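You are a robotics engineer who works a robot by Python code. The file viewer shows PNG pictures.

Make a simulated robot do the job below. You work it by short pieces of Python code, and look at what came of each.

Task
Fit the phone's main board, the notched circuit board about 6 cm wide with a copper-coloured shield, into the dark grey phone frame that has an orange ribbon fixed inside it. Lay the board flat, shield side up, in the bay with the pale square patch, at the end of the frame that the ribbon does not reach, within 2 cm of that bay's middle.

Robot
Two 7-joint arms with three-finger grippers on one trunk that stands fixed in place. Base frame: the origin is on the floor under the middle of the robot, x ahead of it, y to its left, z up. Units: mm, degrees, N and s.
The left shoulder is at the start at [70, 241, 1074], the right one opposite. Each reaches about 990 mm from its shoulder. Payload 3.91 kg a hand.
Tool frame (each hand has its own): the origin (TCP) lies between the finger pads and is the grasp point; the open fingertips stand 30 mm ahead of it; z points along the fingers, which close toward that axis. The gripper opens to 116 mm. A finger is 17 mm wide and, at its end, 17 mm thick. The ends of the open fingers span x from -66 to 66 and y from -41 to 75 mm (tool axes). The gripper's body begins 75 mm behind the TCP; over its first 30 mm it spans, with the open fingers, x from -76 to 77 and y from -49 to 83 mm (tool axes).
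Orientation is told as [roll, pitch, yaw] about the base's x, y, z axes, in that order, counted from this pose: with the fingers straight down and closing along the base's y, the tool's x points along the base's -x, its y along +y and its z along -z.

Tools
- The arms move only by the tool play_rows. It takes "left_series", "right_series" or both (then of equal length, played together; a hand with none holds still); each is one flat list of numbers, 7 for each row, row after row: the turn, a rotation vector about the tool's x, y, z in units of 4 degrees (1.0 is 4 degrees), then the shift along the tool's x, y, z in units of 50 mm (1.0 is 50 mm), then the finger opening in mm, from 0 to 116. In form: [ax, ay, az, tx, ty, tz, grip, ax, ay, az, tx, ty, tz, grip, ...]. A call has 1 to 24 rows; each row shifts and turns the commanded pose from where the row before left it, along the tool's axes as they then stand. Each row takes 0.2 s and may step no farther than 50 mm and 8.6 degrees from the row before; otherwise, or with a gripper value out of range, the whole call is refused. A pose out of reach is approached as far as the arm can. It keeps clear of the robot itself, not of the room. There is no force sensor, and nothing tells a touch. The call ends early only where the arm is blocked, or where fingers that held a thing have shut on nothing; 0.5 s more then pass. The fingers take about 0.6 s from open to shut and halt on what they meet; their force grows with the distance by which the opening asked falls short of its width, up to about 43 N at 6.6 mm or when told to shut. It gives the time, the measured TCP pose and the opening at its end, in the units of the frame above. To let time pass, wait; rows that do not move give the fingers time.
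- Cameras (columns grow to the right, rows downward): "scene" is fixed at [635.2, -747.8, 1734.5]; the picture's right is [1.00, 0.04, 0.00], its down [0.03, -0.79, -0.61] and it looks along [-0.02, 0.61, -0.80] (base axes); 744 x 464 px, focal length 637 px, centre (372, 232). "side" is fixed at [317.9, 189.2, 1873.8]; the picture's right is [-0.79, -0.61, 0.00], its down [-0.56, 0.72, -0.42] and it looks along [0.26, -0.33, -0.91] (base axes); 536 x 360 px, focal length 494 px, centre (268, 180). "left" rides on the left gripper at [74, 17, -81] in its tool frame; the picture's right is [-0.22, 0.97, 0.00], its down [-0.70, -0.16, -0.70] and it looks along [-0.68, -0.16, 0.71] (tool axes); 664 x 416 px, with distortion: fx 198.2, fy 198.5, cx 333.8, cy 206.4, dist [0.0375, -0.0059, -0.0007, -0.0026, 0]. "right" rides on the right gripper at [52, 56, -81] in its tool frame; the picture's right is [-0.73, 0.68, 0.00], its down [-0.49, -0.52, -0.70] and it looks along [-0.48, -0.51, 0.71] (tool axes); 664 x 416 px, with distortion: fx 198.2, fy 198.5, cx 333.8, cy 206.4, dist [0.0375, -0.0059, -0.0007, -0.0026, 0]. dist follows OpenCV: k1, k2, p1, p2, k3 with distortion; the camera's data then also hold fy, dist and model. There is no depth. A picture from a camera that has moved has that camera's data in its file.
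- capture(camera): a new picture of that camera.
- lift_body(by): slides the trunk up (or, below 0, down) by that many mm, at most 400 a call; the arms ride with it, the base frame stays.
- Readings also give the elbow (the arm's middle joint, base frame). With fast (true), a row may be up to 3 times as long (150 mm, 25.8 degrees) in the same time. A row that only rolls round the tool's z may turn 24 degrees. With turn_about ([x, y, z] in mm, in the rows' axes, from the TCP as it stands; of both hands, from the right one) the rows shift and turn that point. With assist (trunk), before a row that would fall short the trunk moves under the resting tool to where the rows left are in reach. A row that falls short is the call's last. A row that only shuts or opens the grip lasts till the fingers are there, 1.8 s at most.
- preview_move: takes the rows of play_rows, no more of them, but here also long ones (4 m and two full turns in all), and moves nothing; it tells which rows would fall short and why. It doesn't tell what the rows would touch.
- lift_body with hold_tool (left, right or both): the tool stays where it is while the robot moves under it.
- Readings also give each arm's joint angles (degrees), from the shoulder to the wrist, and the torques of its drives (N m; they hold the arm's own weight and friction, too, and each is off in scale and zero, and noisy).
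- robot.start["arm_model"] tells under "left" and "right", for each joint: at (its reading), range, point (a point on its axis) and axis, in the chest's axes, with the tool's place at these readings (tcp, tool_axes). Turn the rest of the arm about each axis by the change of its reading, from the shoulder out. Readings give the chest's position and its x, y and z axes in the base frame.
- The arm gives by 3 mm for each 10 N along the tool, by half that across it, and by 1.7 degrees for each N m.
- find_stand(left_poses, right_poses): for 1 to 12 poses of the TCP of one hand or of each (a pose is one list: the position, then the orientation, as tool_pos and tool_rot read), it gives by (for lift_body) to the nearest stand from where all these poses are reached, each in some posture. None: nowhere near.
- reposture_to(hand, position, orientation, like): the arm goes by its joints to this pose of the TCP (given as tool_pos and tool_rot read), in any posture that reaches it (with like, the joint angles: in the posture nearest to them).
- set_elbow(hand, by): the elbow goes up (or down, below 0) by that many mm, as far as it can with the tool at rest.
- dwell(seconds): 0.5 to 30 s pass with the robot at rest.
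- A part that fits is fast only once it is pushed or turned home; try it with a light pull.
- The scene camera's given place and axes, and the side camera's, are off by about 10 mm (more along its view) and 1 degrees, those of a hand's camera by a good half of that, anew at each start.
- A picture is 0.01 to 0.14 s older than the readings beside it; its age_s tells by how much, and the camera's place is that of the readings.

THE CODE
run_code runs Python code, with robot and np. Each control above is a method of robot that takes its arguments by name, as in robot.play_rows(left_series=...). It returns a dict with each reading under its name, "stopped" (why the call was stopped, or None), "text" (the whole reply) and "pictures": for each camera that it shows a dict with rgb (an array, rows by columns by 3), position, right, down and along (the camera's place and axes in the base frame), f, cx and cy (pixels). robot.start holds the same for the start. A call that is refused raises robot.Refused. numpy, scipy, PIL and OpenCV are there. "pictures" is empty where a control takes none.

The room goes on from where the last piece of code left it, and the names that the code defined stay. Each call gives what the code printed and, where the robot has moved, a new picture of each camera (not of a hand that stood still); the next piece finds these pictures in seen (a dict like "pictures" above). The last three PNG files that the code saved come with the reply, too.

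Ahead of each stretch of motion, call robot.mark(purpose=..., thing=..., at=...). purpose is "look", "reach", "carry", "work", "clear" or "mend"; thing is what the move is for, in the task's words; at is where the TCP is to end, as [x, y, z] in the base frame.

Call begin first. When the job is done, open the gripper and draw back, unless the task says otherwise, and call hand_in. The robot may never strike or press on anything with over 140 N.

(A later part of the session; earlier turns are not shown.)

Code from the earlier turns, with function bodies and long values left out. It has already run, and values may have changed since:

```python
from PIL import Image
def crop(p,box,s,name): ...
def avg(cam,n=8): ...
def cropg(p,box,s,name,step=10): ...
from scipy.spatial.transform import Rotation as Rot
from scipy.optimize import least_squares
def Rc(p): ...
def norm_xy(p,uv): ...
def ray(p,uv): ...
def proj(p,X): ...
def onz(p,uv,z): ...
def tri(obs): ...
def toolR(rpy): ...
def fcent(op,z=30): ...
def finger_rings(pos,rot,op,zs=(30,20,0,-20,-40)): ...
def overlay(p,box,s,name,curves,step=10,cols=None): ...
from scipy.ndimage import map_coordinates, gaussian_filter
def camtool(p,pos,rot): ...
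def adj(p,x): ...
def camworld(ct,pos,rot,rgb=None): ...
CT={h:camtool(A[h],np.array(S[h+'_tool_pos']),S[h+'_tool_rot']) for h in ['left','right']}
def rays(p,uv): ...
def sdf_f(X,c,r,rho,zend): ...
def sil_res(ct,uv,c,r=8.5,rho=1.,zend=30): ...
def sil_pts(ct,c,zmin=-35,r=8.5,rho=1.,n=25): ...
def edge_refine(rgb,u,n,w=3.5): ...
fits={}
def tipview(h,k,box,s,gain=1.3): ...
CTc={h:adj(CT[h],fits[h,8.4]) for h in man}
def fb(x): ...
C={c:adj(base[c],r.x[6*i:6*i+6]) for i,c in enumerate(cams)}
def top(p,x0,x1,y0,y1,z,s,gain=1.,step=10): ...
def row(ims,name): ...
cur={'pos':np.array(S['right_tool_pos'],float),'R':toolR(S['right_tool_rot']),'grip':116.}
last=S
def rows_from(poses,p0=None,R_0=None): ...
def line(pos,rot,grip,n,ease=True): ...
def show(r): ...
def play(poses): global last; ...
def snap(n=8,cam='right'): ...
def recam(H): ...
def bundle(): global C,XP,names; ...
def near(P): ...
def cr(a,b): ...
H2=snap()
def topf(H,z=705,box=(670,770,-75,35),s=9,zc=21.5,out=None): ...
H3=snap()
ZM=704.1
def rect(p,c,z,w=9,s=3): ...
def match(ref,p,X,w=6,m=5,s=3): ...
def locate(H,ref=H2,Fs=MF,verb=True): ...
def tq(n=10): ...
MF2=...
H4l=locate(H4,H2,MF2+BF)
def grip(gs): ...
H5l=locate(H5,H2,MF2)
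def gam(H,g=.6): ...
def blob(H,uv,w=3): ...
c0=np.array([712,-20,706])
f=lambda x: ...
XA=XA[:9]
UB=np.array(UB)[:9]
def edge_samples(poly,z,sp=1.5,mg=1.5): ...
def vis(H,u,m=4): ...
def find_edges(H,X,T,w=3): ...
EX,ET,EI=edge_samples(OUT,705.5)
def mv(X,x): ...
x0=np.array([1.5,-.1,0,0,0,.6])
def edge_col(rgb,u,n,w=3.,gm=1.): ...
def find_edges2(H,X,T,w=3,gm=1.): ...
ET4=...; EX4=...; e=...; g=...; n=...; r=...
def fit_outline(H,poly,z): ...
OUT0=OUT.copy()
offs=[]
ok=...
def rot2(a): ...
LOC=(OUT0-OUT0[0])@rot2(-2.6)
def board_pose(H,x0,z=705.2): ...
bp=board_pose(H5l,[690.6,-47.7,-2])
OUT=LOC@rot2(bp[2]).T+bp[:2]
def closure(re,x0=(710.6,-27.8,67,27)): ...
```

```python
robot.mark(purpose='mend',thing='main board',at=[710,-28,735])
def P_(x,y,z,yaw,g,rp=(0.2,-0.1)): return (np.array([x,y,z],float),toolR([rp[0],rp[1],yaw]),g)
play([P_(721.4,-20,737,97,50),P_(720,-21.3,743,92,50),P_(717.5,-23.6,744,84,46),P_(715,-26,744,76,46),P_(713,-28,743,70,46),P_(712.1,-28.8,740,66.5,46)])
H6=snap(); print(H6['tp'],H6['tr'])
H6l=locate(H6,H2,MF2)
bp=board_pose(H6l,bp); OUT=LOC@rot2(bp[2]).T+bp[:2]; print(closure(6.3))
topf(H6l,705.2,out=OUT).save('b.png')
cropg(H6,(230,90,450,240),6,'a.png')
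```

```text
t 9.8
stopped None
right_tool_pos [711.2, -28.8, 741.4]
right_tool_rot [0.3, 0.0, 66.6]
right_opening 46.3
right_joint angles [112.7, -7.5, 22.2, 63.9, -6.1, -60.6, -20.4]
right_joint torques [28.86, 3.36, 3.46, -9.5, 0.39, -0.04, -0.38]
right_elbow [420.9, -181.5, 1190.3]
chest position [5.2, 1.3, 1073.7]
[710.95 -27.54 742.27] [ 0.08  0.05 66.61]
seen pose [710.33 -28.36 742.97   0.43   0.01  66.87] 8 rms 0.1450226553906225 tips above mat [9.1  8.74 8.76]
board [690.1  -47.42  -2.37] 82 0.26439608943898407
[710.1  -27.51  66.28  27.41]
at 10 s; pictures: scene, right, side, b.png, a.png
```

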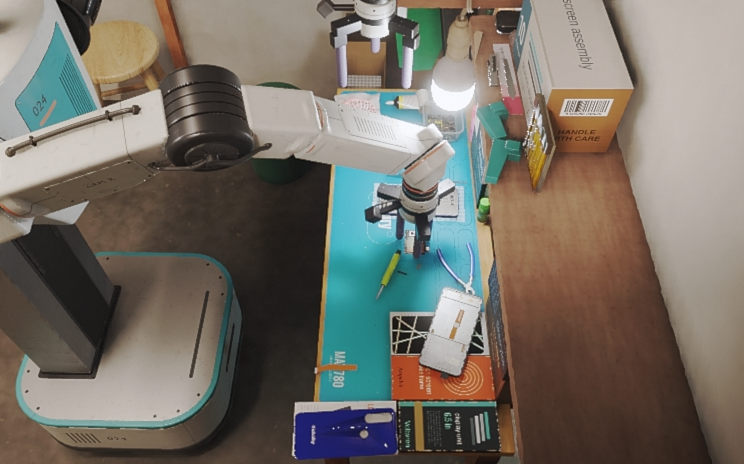

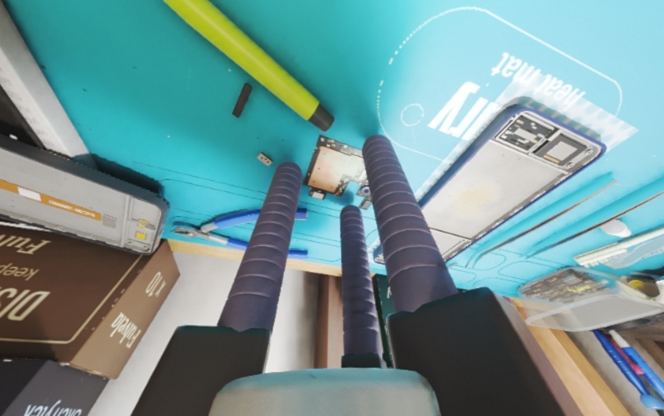

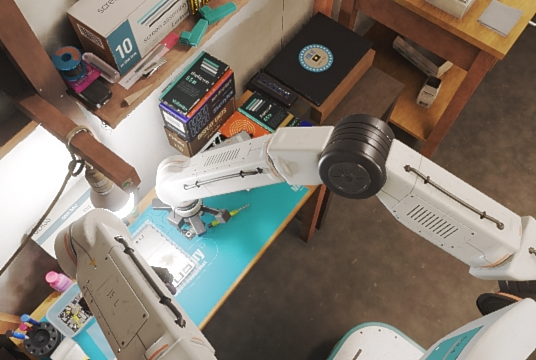

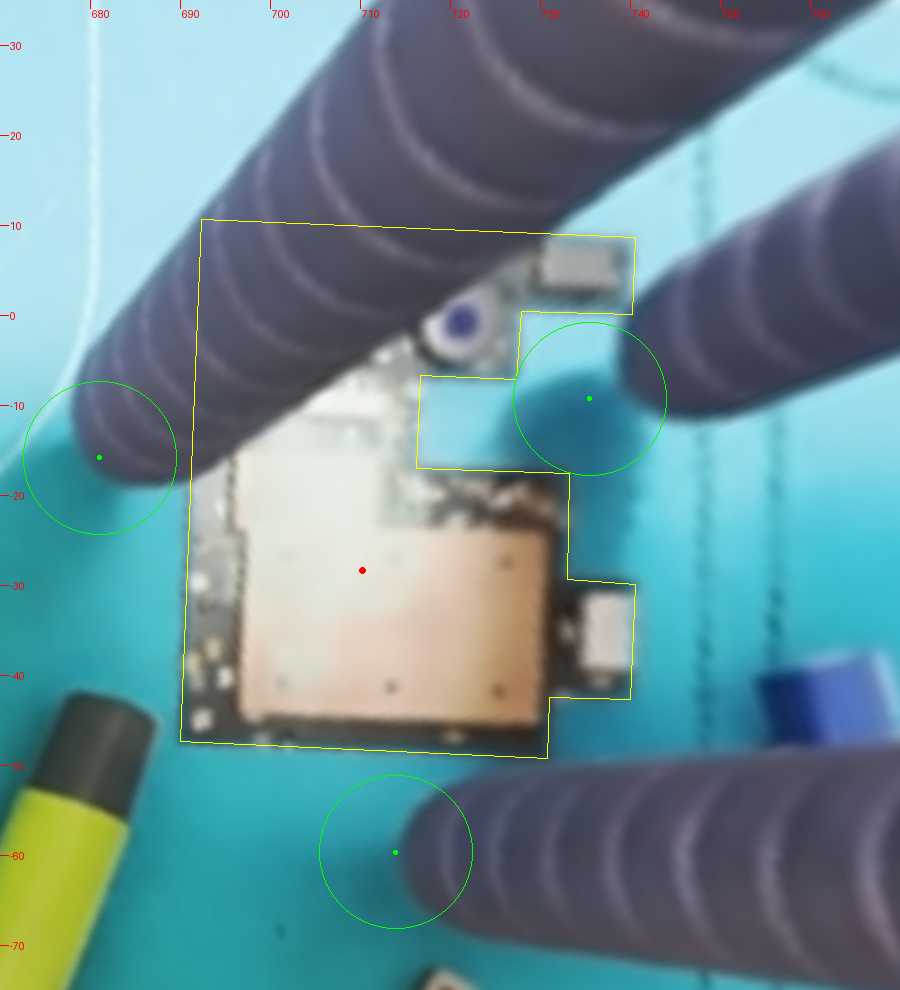

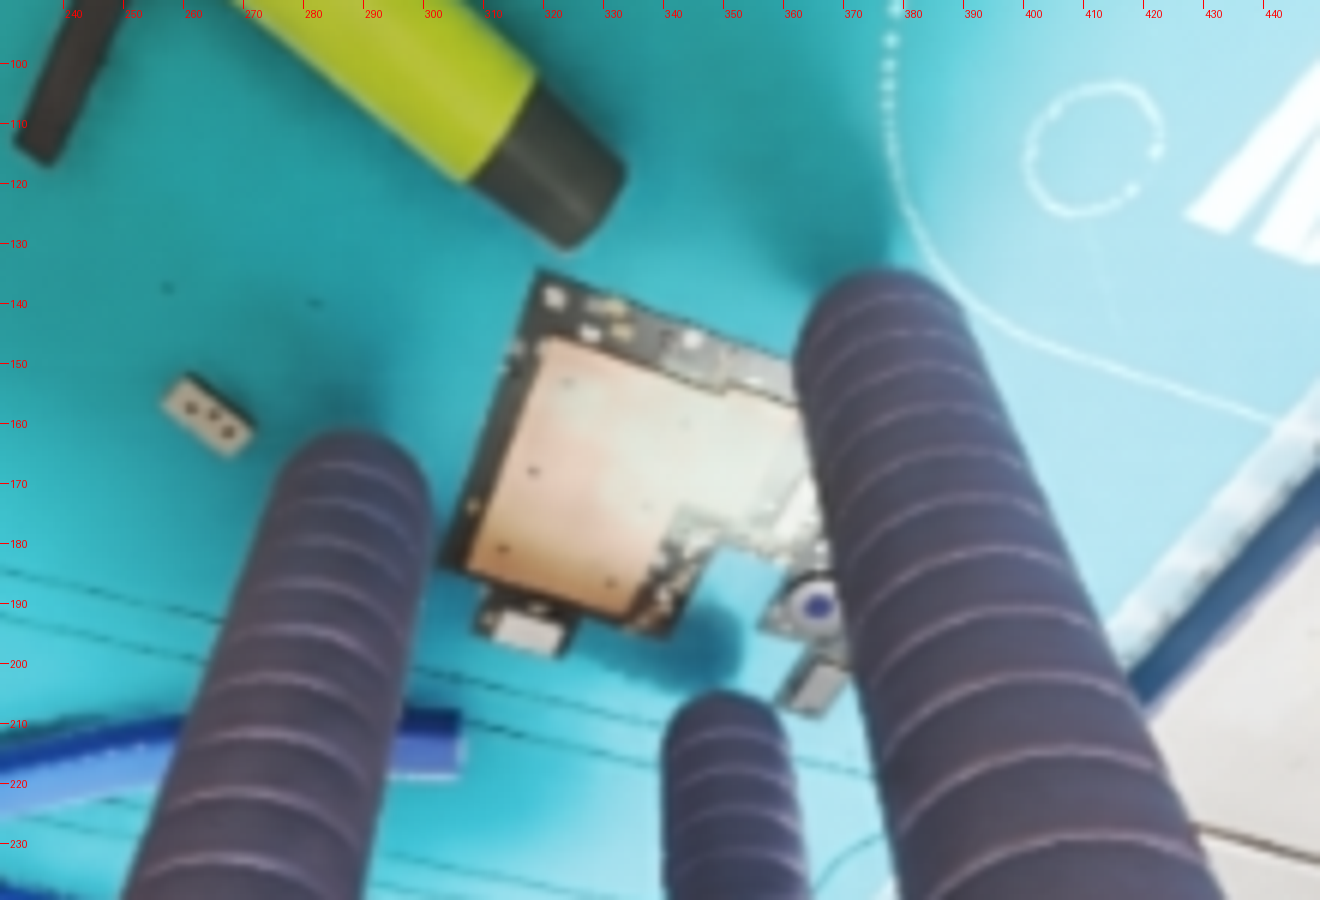

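```python
rp=(0.0,-0.1)
play([P_(712.2,-27.8,733,66.3,46,rp),P_(712.3,-27.6,728,66.3,42,rp),P_(712.3,-27.6,726,66.3,42,rp)])
H7=snap(); print(H7['tp'],H7['tr'])
MF6=[onz(H6l,uv,ZM) for uv in [(412,114),(435,120),(450,108),(462,125),(478,112),(492,102),(503,70),(515,67),(530,77),(550,83),(570,98),(410,48),(385,75),(470,8),(262,137),(282,140),(212,190),(180,200)]]+[onz(H6l,(264,158),ZM+1.2),onz(H6l,(238,112),ZM+1.2),onz(H6l,(247,87),ZM+1.2)]
H7l=locate(H7,H6l,MF6)
bp=board_pose(H7l,bp); OUT=LOC@rot2(bp[2]).T+bp[:2]; print(closure(6.3))
def gaps(H): 
    Fc=(fcent(H['op'],21.5)@toolR(H['tr']).T+H['tp'])[:,:2]; print('finger centre to outline',near(Fc)[0])
gaps(H7l)
topf(H7l,705.2,out=OUT).save('b.png')
```

```text
t 10.6
stopped None
right_tool_pos [711.3, -28.4, 732.6]
right_tool_rot [-0.1, 0.0, 66.7]
right_opening 42.3
right_joint angles [111.5, -7.9, 21.8, 63.0, -6.6, -59.9, -20.6]
right_joint torques [23.31, 1.97, 2.7, -7.24, 0.58, 0.79, -0.32]
right_elbow [422.1, -178.0, 1178.8]
chest position [3.8, 0.7, 1073.8]
[711.29 -27.02 734.84] [-0.27  0.01 66.67]
seen pose [711.11 -26.87 734.1    0.28   0.18  66.89] 17 rms 3.087355873686619 tips above mat [ 0.14 -0.16  0.01]
board [689.79 -47.67  -2.25] 56 0.20763564678851537
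[709.74 -27.73  66.39  27.41]
finger centre to outline [7.27 7.85 7.58]
at 11 s; pictures: scene, right, side, b.png
```

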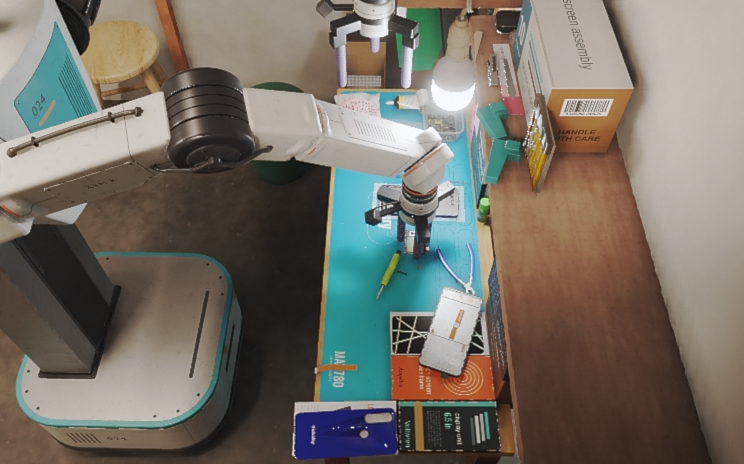

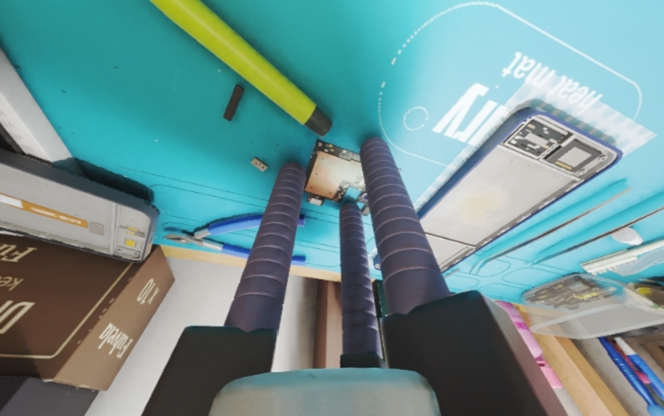

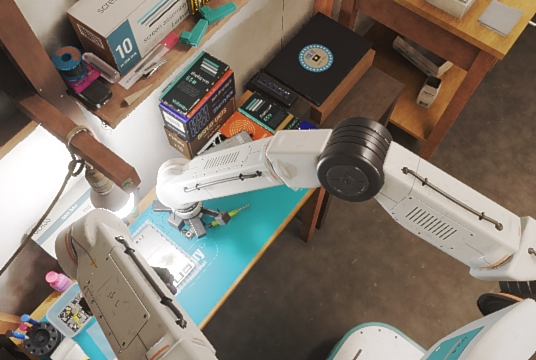

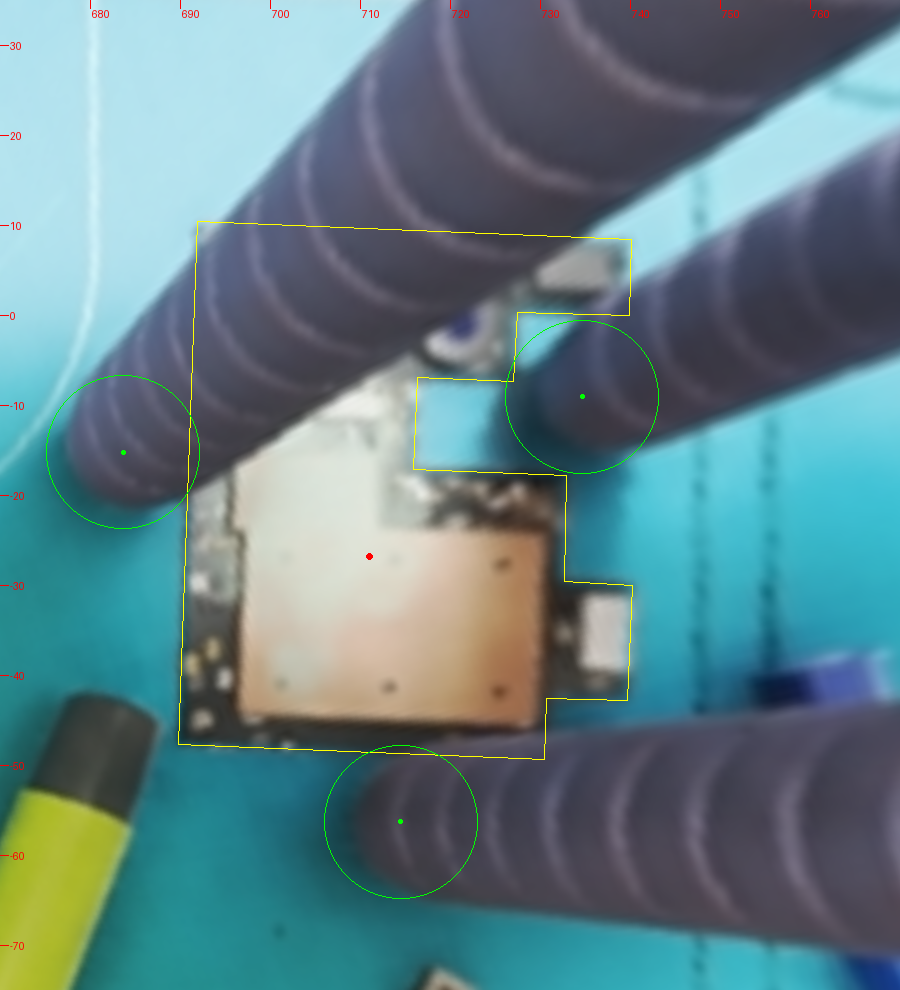

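```python
def locate(H,ref,Fs,verb=True,init=None):
    q=H if init is None else dict(init,rgb=H['rgb'])
    for it in range(2):
        M=[(X,)+match(ref,q,X) for X in Fs]; M=[m for m in M if m[2]>.7]
        X=np.array([m[0] for m in M]); U=np.array([m[1] for m in M]); x=np.r_[q['tp'],q['tr']]
        for k in range(3):
            f=lambda x: np.r_[(proj(camworld(CTc['right'],x[:3],x[3:]),X)-U).ravel()/.2,(x[3:]-H['tr'])/.5]
            r=least_squares(f,x,loss='soft_l1'); x=r.x; e=np.linalg.norm(r.fun[:-3].reshape(-1,2),axis=1)*.2
            if k<2: keep=e<max(3*np.median(e),.3); X=X[keep]; U=U[keep]
        q=camworld(CTc['right'],x[:3],x[3:],H['rgb']); q.update(tp=x[:3],tr=x[3:],op=H['op'])
    if verb: print('seen pose',x,len(X),'rms %.2f'%(r.fun.std()*.2),'tips above mat',(fcent(H['op'])@toolR(q['tr']).T+q['tp'])[:,2]-ZM)
    return q
def seen_op(H):
    out=[]
    for k in (0,2):
        c=fcent(H['op'])[k]
        u,n=sil_pts(adj(CT['right'],fits['right',0.5]),c,zmin=-25); e,ok=edge_refine(H['rgb'],u[:50],n[:50])
        r=least_squares(lambda x: sil_res(CTc['right'],e[ok],c*(1+x[0]/np.linalg.norm(c[:2])),8.38,8.38,30),[0.],loss='soft_l1',f_scale=.4,jac='3-point'); out.append(H['op']+2*r.x[0])
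    print('seen opening',np.array(out)); return np.mean(out)
H7l=locate(H7,H6l,MF6); seen_op(H7); bp7=board_pose(H7l,bp)
def check(ref=None):
    global bp,OUT
    H=snap(); H['op']=seen_op(H); q=locate(H,H7l,MF6); bp=board_pose(q,bp); OUT=LOC@rot2(bp[2]).T+bp[:2]; gaps(q)
    topf(q,705.2,out=OUT).save('b.png'); return q
grip([38.5]); H8=check()
```

```text
seen pose [710.97 -26.9  734.3    0.05  -0.1   66.92] 12 rms 0.08 tips above mat [0.23 0.24 0.15]
seen opening [42.33 42.53]
board [690.14 -47.66  -1.96] 60 0.20927179352572706
t 11.2
stopped None
right_tool_pos [711.5, -28.3, 732.6]
right_tool_rot [0.0, 0.0, 66.3]
right_opening 38.0
right_joint angles [111.4, -8.0, 21.8, 62.7, -6.3, -60.3, -20.3]
right_joint torques [22.17, 1.74, 2.67, -6.78, 0.51, 0.86, -0.26]
right_elbow [423.2, -179.3, 1180.5]
chest position [3.5, 0.6, 1073.6]
seen opening [38.32 38.65]
seen pose [711.19 -26.81 734.27   0.23   0.06  66.57] 14 rms 0.06 tips above mat [0.28 0.09 0.14]
board [690.01 -47.42  -2.62] 43 0.3016445439964972
finger centre to outline [5.72 6.55 5.72]
at 11 s; pictures: scene, right, side, b.png
```

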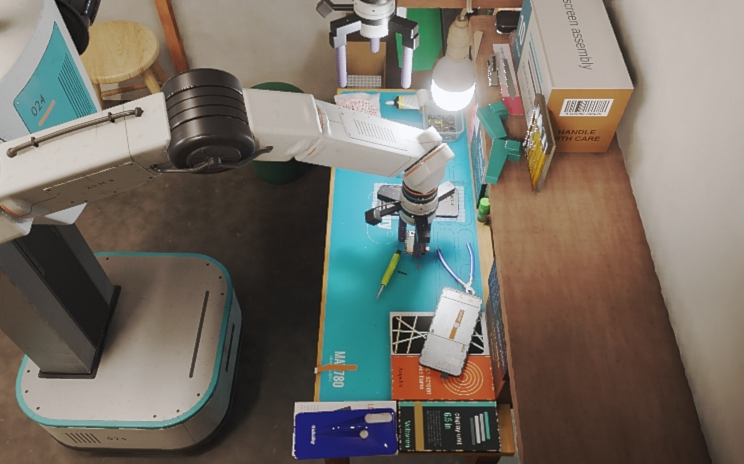

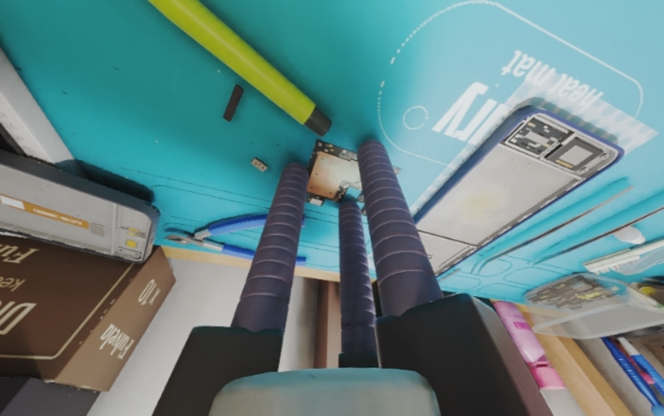

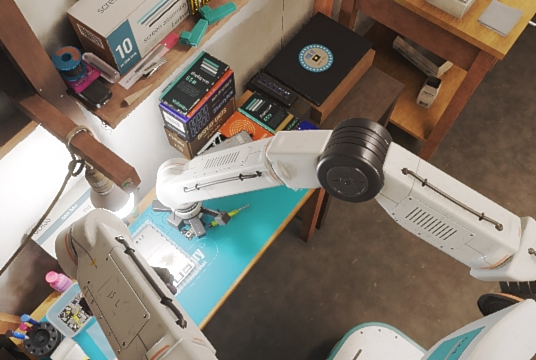

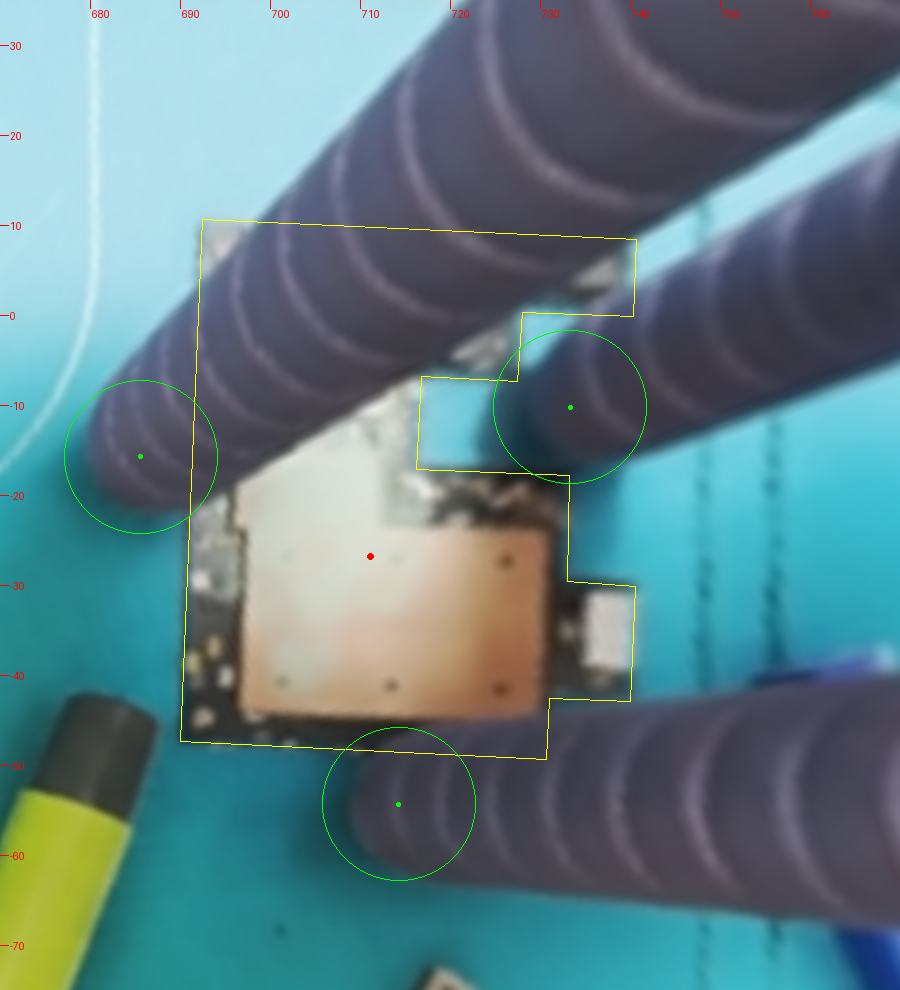

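```python
grip([35.3]); H9=check()
BF7=[np.array(v,float) for v in [(692.5,-44.7,705.2),(694,-38.5,705.2),(713.3,-41.2,705.2),(725.5,-27.5,705.2),(737,-35,705.2),(717,-18,705.2),(697,-43,705.2),(731,-21,705.2)]]
def bshift(a,b):
    for X in BF7:
        u,c=match(a,b,X,w=3.4); print(X[:2],round(float(c),2),None if u is None else (onz(b,u,X[2])-X)[:2],end=' | ')
    print()
bshift(H7l,H8); bshift(H7l,H9)
```

```text
t 11.8
stopped None
right_tool_pos [711.6, -28.3, 732.6]
right_tool_rot [0.0, 0.1, 66.3]
right_opening 37.2
right_joint angles [111.3, -8.0, 21.8, 62.6, -6.2, -60.5, -20.2]
right_joint torques [22.33, 1.64, 2.48, -6.71, 0.48, 1.09, -0.37]
right_elbow [421.6, -179.6, 1177.1]
chest position [3.4, 0.6, 1073.6]
seen opening [37.21 37.54]
seen pose [711.29 -26.86 734.35   0.24   0.17  66.52] 14 rms 0.08 tips above mat [0.37 0.13 0.27]
board [690.5  -47.34  -1.79] 43 0.20464234267678233
finger centre to outline [5.15 6.42 5.72]
[692.5 -44.7] 0.95 [0.07 0.2 ] | [694.  -38.5] 0.88 [0.18 0.09] | [713.3 -41.2] 0.47 [ 0.13 -0.58] | [725.5 -27.5] 0.57 [-0.44  0.67] | [737. -35.] 0.98 [0.1  0.21] | [717. -18.] 0.92 [0.35 0.08] | [697. -43.] 0.98 [0.06 0.12] | [731. -21.] 0.96 [0.14 0.07] | 
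[692.5 -44.7] 0.94 [0.3  0.37] | [694.  -38.5] 0.92 [0.39 0.28] | [713.3 -41.2] 0.54 [ 0.38 -0.29] | [725.5 -27.5] 0.58 [-1.97  1.45] | [737. -35.] 0.97 [0.24 0.56] | [717. -18.] 0.89 [0.51 0.34] | [697. -43.] 0.97 [0.29 0.35] | [731. -21.] 0.93 [0.38 0.21] |
at 12 s; pictures: scene, side, b.png
```

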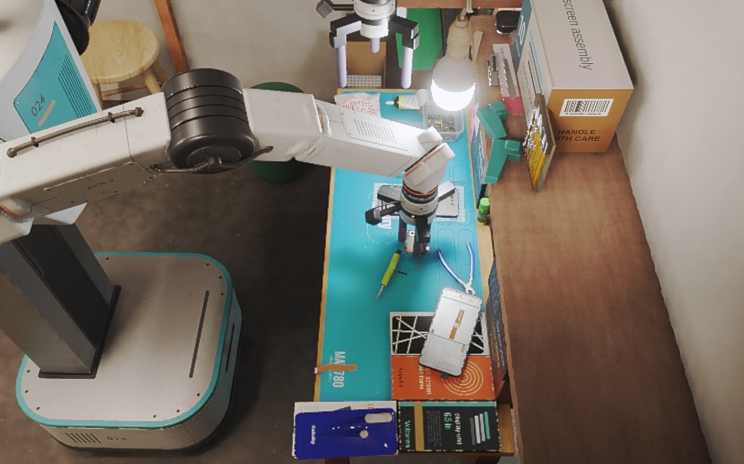

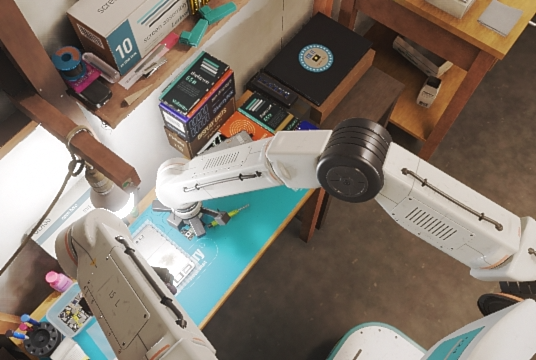

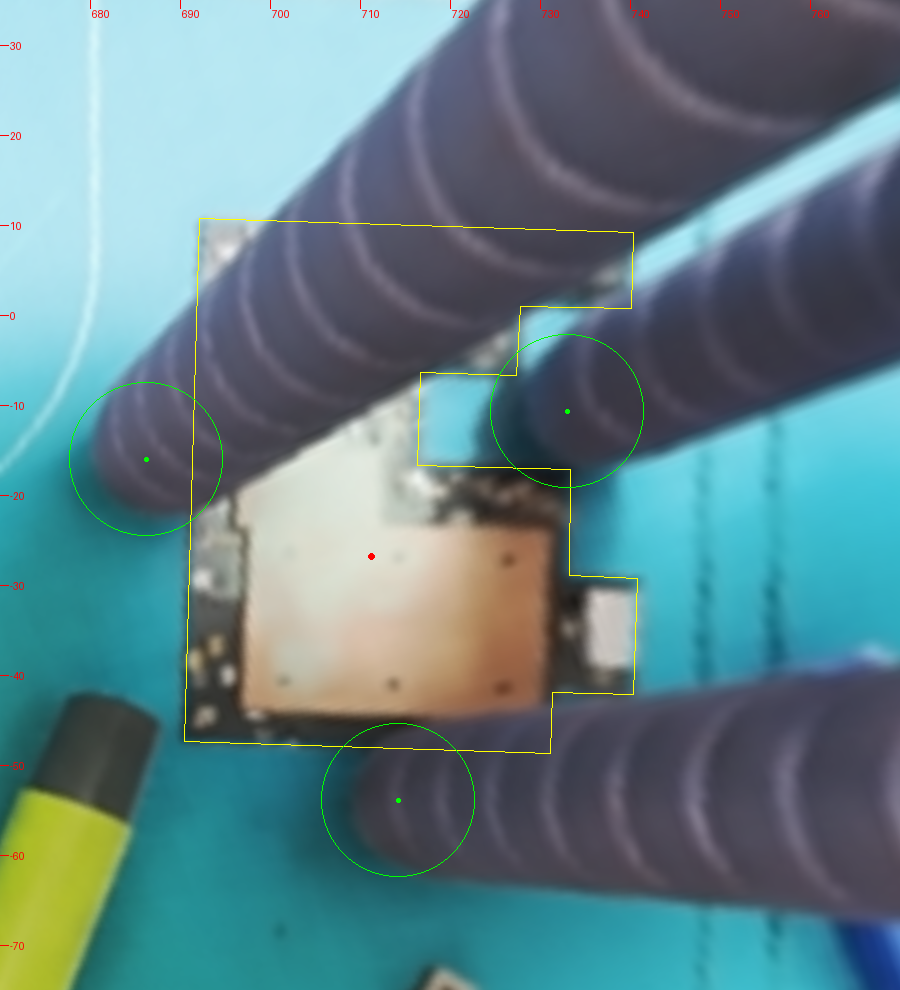

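```python
robot.mark(purpose='carry',thing='main board',at=[711,-27,742])
play([P_(712.3,-27.6,z,66.3,35.3,rp) for z in (729,732,735.5,739)])
H10=snap(); H10['op']=seen_op(H10); H10l=locate(H10,H7l,MF6)
def inhand(H):
    bshift(H9,dict(H9,rgb=H['rgb']))
inhand(H10)
row([Image.fromarray(H['rgb'][110:240,270:420]).resize((900,780),Image.BICUBIC) for H in (H9,H10)],'a.png')
```

```text
t 12.9
stopped None
right_tool_pos [711.2, -25.5, 740.4]
right_tool_rot [0.0, 0.1, 66.3]
right_opening 34.3
right_joint angles [112.6, -7.9, 22.0, 63.8, -6.0, -60.5, -20.0]
right_joint torques [28.33, 3.87, 3.34, -9.38, 0.48, 0.02, -0.36]
right_elbow [418.2, -177.8, 1187.1]
chest position [5.7, 0.9, 1073.5]
seen opening [34.21 34.57]
seen pose [711.22 -25.73 741.24   0.25   0.19  66.55] 14 rms 0.10 tips above mat [7.25 7.01 7.16]
[692.5 -44.7] 0.93 [-2.54 -0.93] | [694.  -38.5] 0.9 [-2.48 -1.32] | [713.3 -41.2] 0.75 [-3.75 -1.57] | [725.5 -27.5] 0.0 None | [737. -35.] 0.0 None | [717. -18.] 0.93 [-3.85 -2.63] | [697. -43.] 0.96 [-2.63 -1.09] | [731. -21.] 0.8 [-4.37 -2.53] |
at 13 s; pictures: scene, right, side, a.png
```

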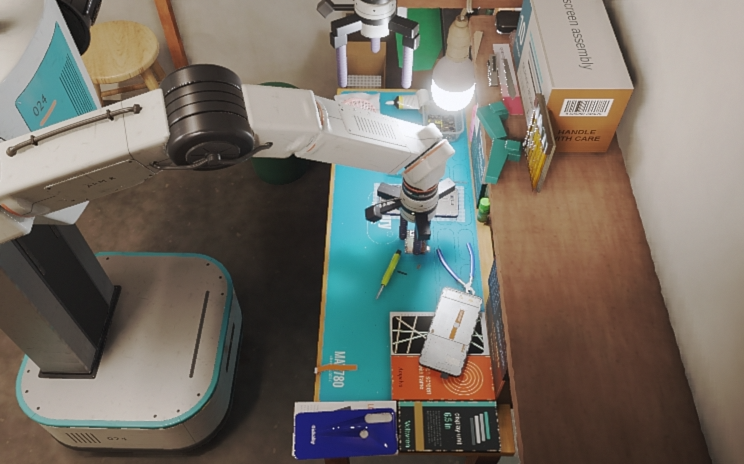

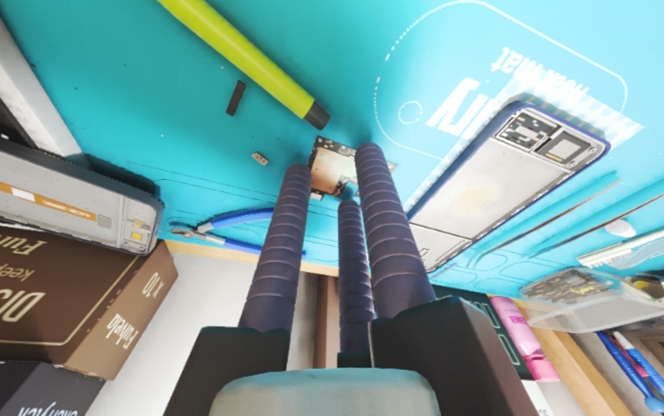

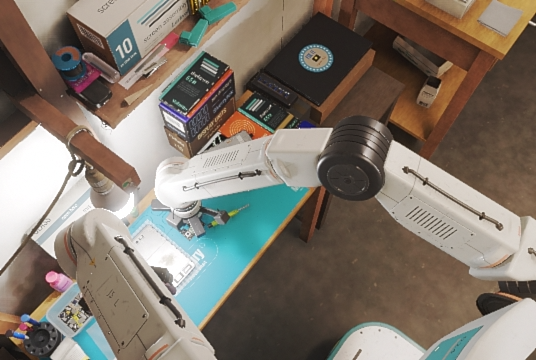

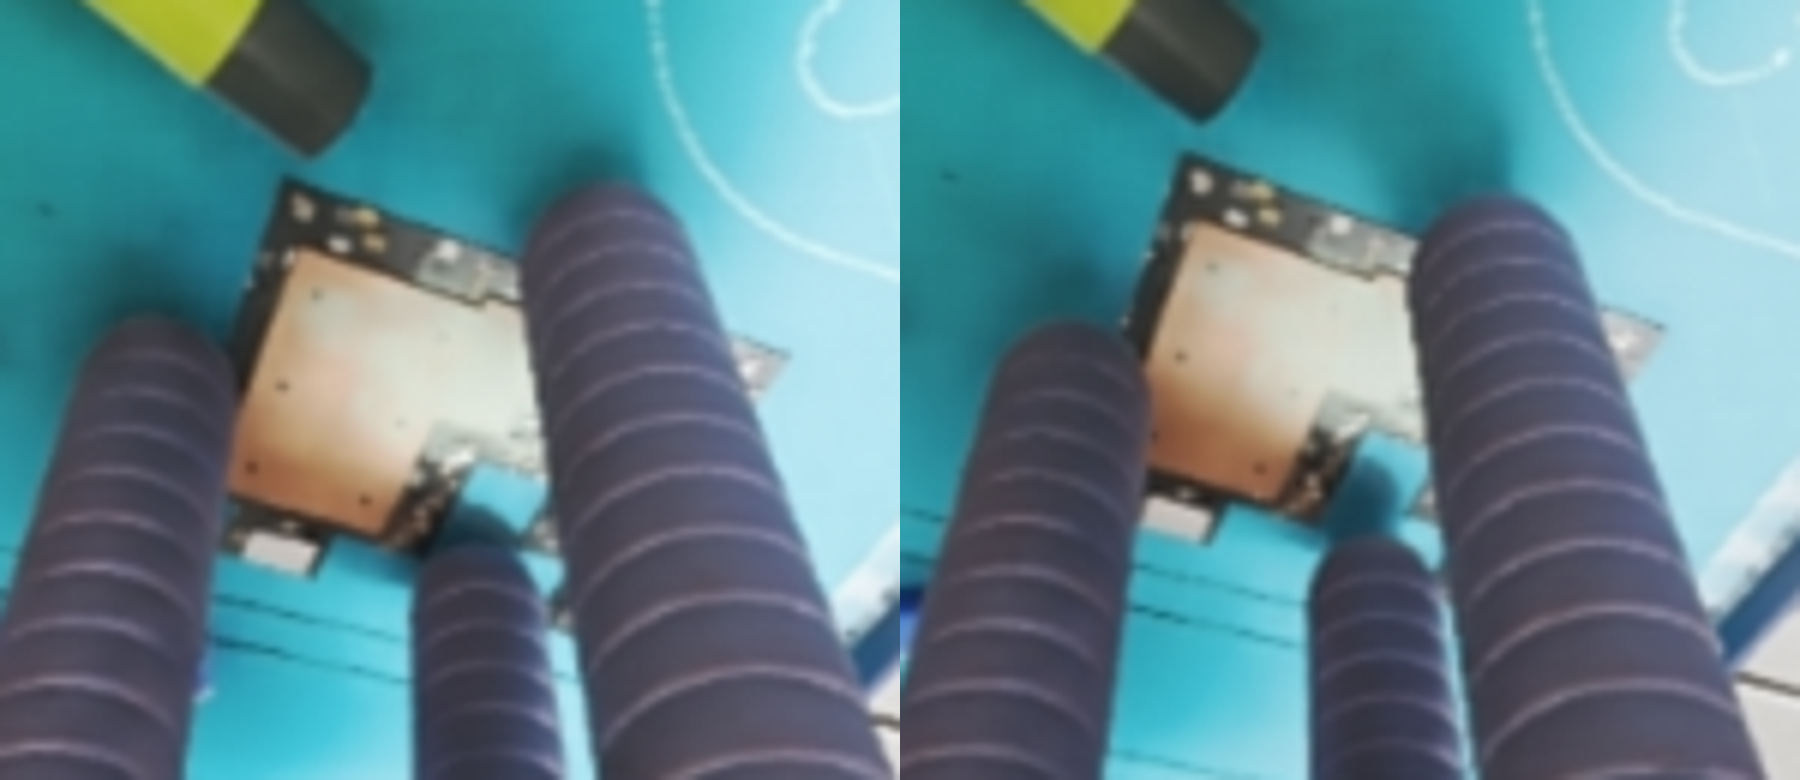

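```python
bp=board_pose(H10l,bp); OUT=LOC@rot2(bp[2]).T+bp[:2]; cl=closure(6.0); print(cl)
cb=np.array([24.9,29.]); tl=rot2(-bp[2])@(cl[:2]-bp[:2]); dpsi=cl[2]-bp[2]; print(tl,dpsi)
cs=bp[:2]+rot2(bp[2])@cb; print(cs)
from scipy.interpolate import PchipInterpolator
W=np.array([[cs[0],cs[1],bp[2]],[716,-16.5,0],[715,-8,12],[712,-4.5,43],[704,-1,74],[695,3,87],[690,4,90]]); tW=[0,1,3,7,11,13,14]
path1=PchipInterpolator(tW,W)(np.arange(0,15))
def segd(Pq,a,b):
    a=np.array(a,float); b=np.array(b,float); t=np.clip((Pq-a)@(b-a)/((b-a)@(b-a)),0,1); return np.linalg.norm(Pq-a-t[:,None]*(b-a),axis=1).min()
def tcp_of(w): return w[:2]+rot2(w[2])@(tl-cb)
def clear(w):
    poly=(LOC-cb)@rot2(w[2]).T+w[:2]; B=edge_samples(poly,0,1,0)[0][:,:2]
    Fq=tcp_of(w)+27*np.array([[np.cos(a),np.sin(a)] for a in np.radians(w[2]+dpsi+np.array([90,210,330]))])
    o=[((678.5,-47),(649,-124),6.5),((759,-42),(766,-70),5)]
    return [round(min(segd(B,a,b)-r,segd(Fq,a,b)-r-8.5),1) for a,b,r in o]+[round(37-B[:,1].max(),1)]
for w in list(path1)+[np.array([x,4,90.]) for x in (680,670,660,650,640)]: print(w,np.array(clear(w)))
OFF=np.array([1.3,-1.0])
ps=[P_(*(tcp_of(w)+OFF),728.5,w[2]+dpsi-.2,37.5,(0,0)) for w in path1]
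ps2=[P_(*(tcp_of(np.array([x,4,90.]))+OFF),728.5,90+dpsi-.2,37.5,(0,0)) for x in (650,610,570,548)]
print(robot.preview_move(right_series=rows_from(ps+ps2))['text'])
```

```text
board [691.   -46.38  -2.52] 44 0.2442560010768263
[710.99 -26.79  66.89  26.9 ]
[19.11 20.45] 69.4101063005548
[717.15 -18.5 ]
[717.15 -18.5   -2.52] [ 6.  13.  25.4]
[716.  -16.5   0. ] [ 6.2 13.4 24.4]
[715.46 -11.99   5.18] [ 8.8 14.6 18. ]
[715.  -8.  12.] [12.5 18.  11.8]
[714.41  -6.74  19.14] [15.7 18.9  8.7]
[713.75  -5.9   26.96] [13.8 17.3  6.5]
[712.97  -5.25  35.05] [11.1 14.4  5.1]
[712.   -4.5  43. ] [ 9.2 12.8  4.4]
[710.68  -3.7   50.89] [ 8.1 13.1  4.4]
[708.9   -2.95  58.87] [ 7.5 15.1  5.1]
[706.67  -2.1   66.67] [ 7.5 18.6  6.3]
[704.  -1.  74.] [ 7.9 23.4  7.7]
[699.97   1.    81.26] [ 8.5 30.3  8.6]
[695.   3.  87.] [ 8.6 35.8  9.3]
[690.   4.  90.] [ 7.6 40.2  8.1]
[680.   4.  90.] [ 4.9 49.   8.1]
[670.   4.  90.] [ 7.1 56.4  8.1]
[660.   4.  90.] [12.8 64.4  8.1]
[650.   4.  90.] [19.6 72.8  8.1]
[640.   4.  90.] [21.3 81.5  8.1]
every row is in reach
at 13 s; pictures: scene, side
```

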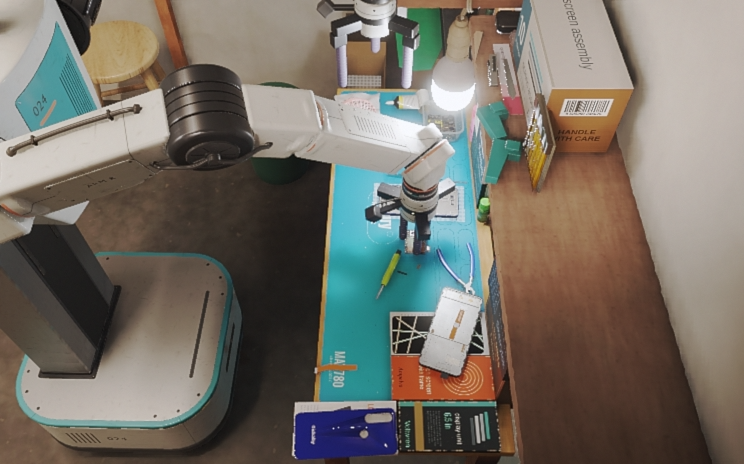

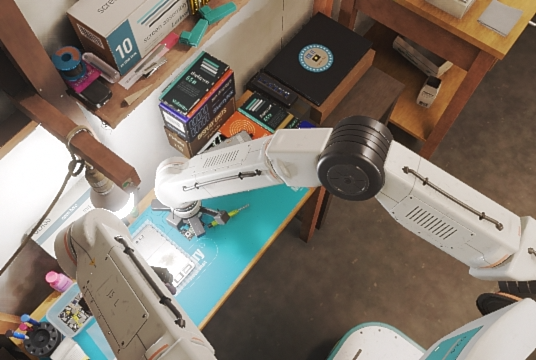

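```python
robot.mark(purpose='mend',thing='main board',at=[557,-2,735])
t0=tcp_of(path1[0])+OFF; y0=path1[0][2]+dpsi-.2
pre=[P_(*t0,738,y0,42,(0,0)),P_(*t0,733,y0,42,(0,0)),P_(*t0,728.5,y0,42,(0,0)),P_(*t0,728,y0,37,(0,0))]
def slide(ws,z=728,g=37): return [P_(*(tcp_of(np.array(w,float))+OFF),z,w[2]+dpsi-.2,g,(0,0)) for w in ws]
play(pre+slide(path1[1:8]))
def look(guess=None,box=None):
    global bp,OUT
    H=snap(); H['op']=seen_op(H); print(H['tp'],H['tr'])
    if guess is None:
        a=H['tr'][2]-dpsi; guess=np.r_[H['tp'][:2]-rot2(a)@tl,a]
    bp=board_pose(H,guess); OUT=LOC@rot2(bp[2]).T+bp[:2]; gaps(H)
    c=H['tp']; box=box or (int(c[0]-70),int(c[0]+60),int(c[1]-55),int(c[1]+60))
    topf(H,705.2,box,8,out=OUT).save('b.png'); return H
H11=look()
```

```text
t 15.6
stopped stopped in row 9 (right hand): the held thing left the tool; the commanded pose is now the measured one
right_tool_pos [715.0, -18.7, 734.3]
right_tool_rot [-0.7, 0.7, 84.9]
right_opening 37.7
right_joint angles [110.3, -6.3, 26.2, 62.2, -12.8, -62.1, -34.1]
right_joint torques [28.52, 2.96, 4.13, -7.88, 0.62, -0.04, -0.33]
right_elbow [425.7, -184.8, 1176.6]
chest position [5.4, 1.0, 1072.7]
seen opening [37.21 37.56]
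[713.48 -18.71 735.39] [-0.78  0.85 84.92]
board [695.52 -42.78   9.18] 61 0.45957715318015396
finger centre to outline [4.52 5.41 5.54]
at 16 s; pictures: scene, right, side, b.png
```

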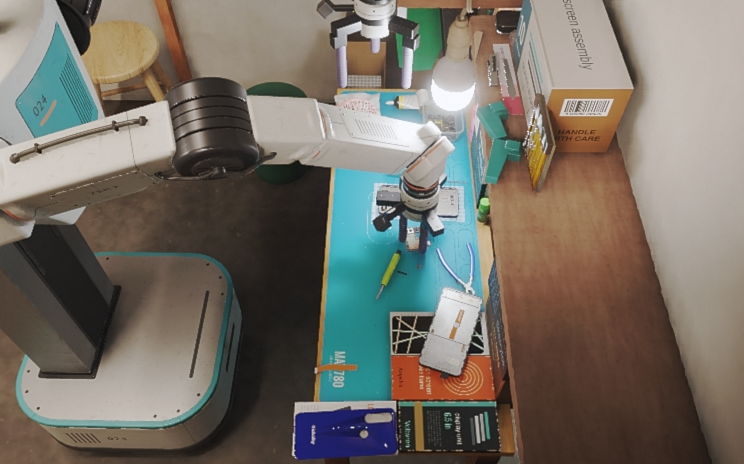

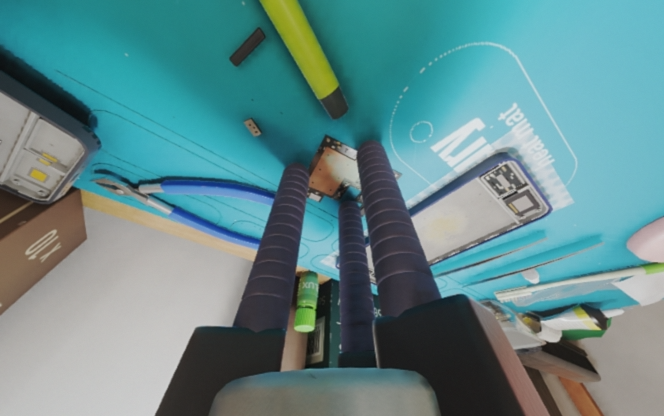

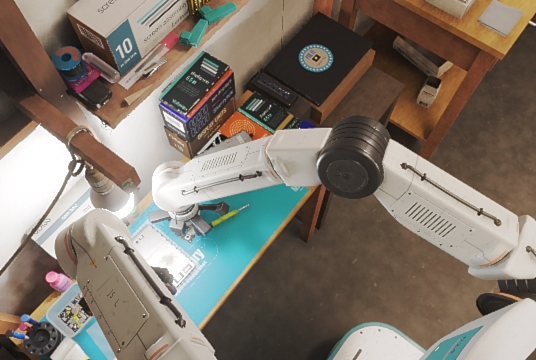

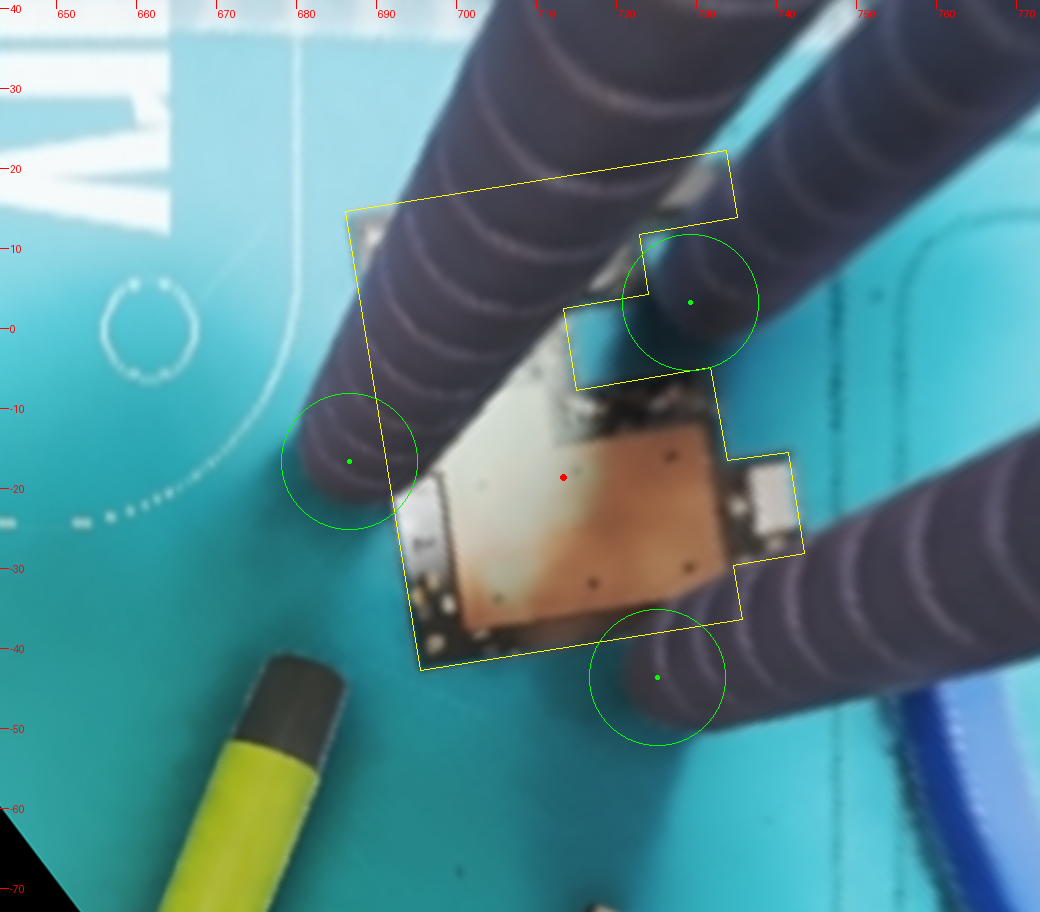

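```python
H11l=locate(H11,H2,MF2); bp=board_pose(H11l,bp); OUT=LOC@rot2(bp[2]).T+bp[:2]; gaps(H11l)
print('rel',rot2(-bp[2])@(H11l['tp'][:2]-bp[:2]),H11l['tr'][2]-bp[2]); cs=bp[:2]+rot2(bp[2])@cb; print(cs)
def sync():
    cur.update(pos=np.array(last['right_tool_pos'],float),R=toolR(last['right_tool_rot']))
sync(); cur['pos']=np.array([714.4,-18.9,733.8])
def play(poses):
    global last
    r=robot.play_rows(right_series=rows_from(poses)); last=r
    cur.update(pos=poses[-1][0],R=poses[-1][1],grip=poses[-1][2]); show(r)
    if r['stopped']: sync()
    return r
tl=np.array([22.5,20.3]); dpsi=79
W=np.array([[715,-9.5,8],[714.8,-8,12],[712,-4.5,43],[704,-1,74],[697,2.5,86],[692,4,90]]); tW=[0,1,5,9,11,12]
path2=PchipInterpolator(tW,W)(np.arange(0,13))
for w in path2: print(w,tcp_of(w),np.array(clear(w)))
```

```text
seen pose [713.76 -19.56 736.87  -0.76   0.97  84.94] 10 rms 0.14 tips above mat [2.42 2.56 3.35]
board [696.67 -43.31   9.4 ] 58 0.45814477226891204
finger centre to outline [5.34 4.83 5.86]
rel [20.74 20.65] 75.54244933896157
[716.5  -10.64]
[715.   -9.5   8. ] [713.83 -18.45] [10.2 16.4 14.5]
[714.8  -8.   12. ] [714.26 -17.01] [12.3 17.4 11.8]
[714.4   -6.96  18.18] [714.83 -15.98] [14.3 14.7  9.1]
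[713.78  -6.1   26.11] [715.45 -14.97] [12.3 12.2  6.8]
[712.97  -5.32  34.73] [715.95 -13.84] [10.7 11.   5.2]
[712.   -4.5  43. ] [716.18 -12.5 ] [10.  11.9  4.4]
[710.66  -3.69  50.95] [715.9  -11.03] [10.  14.5  4.4]
[708.79  -2.92  59.04] [715.02  -9.45] [10.4 18.7  5.1]
[706.53  -2.06  66.86] [713.59  -7.69] [11.2 23.8  6.3]
[704.  -1.  74.] [711.7   -5.71] [12.1 29.3  7.7]
[700.89   0.65  80.49] [709.08  -3.15] [13.1 31.2  8.7]
[697.    2.5  86. ] [705.51  -0.5 ] [13.6 34.   9.3]
[692.   4.  90.] [700.7   1.6] [12.9 38.5  8.1]
at 16 s; pictures: none, as the robot has not moved
```

```python
OFF=np.array([1.0,0.])
play([P_(714.6,-19.2,733.5,85,40.5,(0,0)),P_(714.8,-18.8,730,86,40.5,(0,0))]+slide(path2[1:],730,40.5))
H12=look()
```

```text
t 19.1
stopped None
right_tool_pos [702.2, -0.7, 734.7]
right_tool_rot [0.2, 0.0, 168.7]
right_opening 40.7
right_joint angles [104.9, 1.0, 42.9, 63.4, -31.7, -69.2, -105.0]
right_joint torques [23.31, 0.76, 6.74, -3.91, 1.22, 0.38, -0.31]
right_elbow [433.1, -226.0, 1146.1]
chest position [4.9, 0.3, 1073.5]
seen opening [40.57 41.1 ]
[701.69  -1.11 735.01] [ -0.02   0.   168.69]
board [722.8  -24.55  88.5 ] 43 1.0757604829765814
finger centre to outline [5.54 5.52 5.31]
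at 19 s; pictures: scene, right, side, b.png
```

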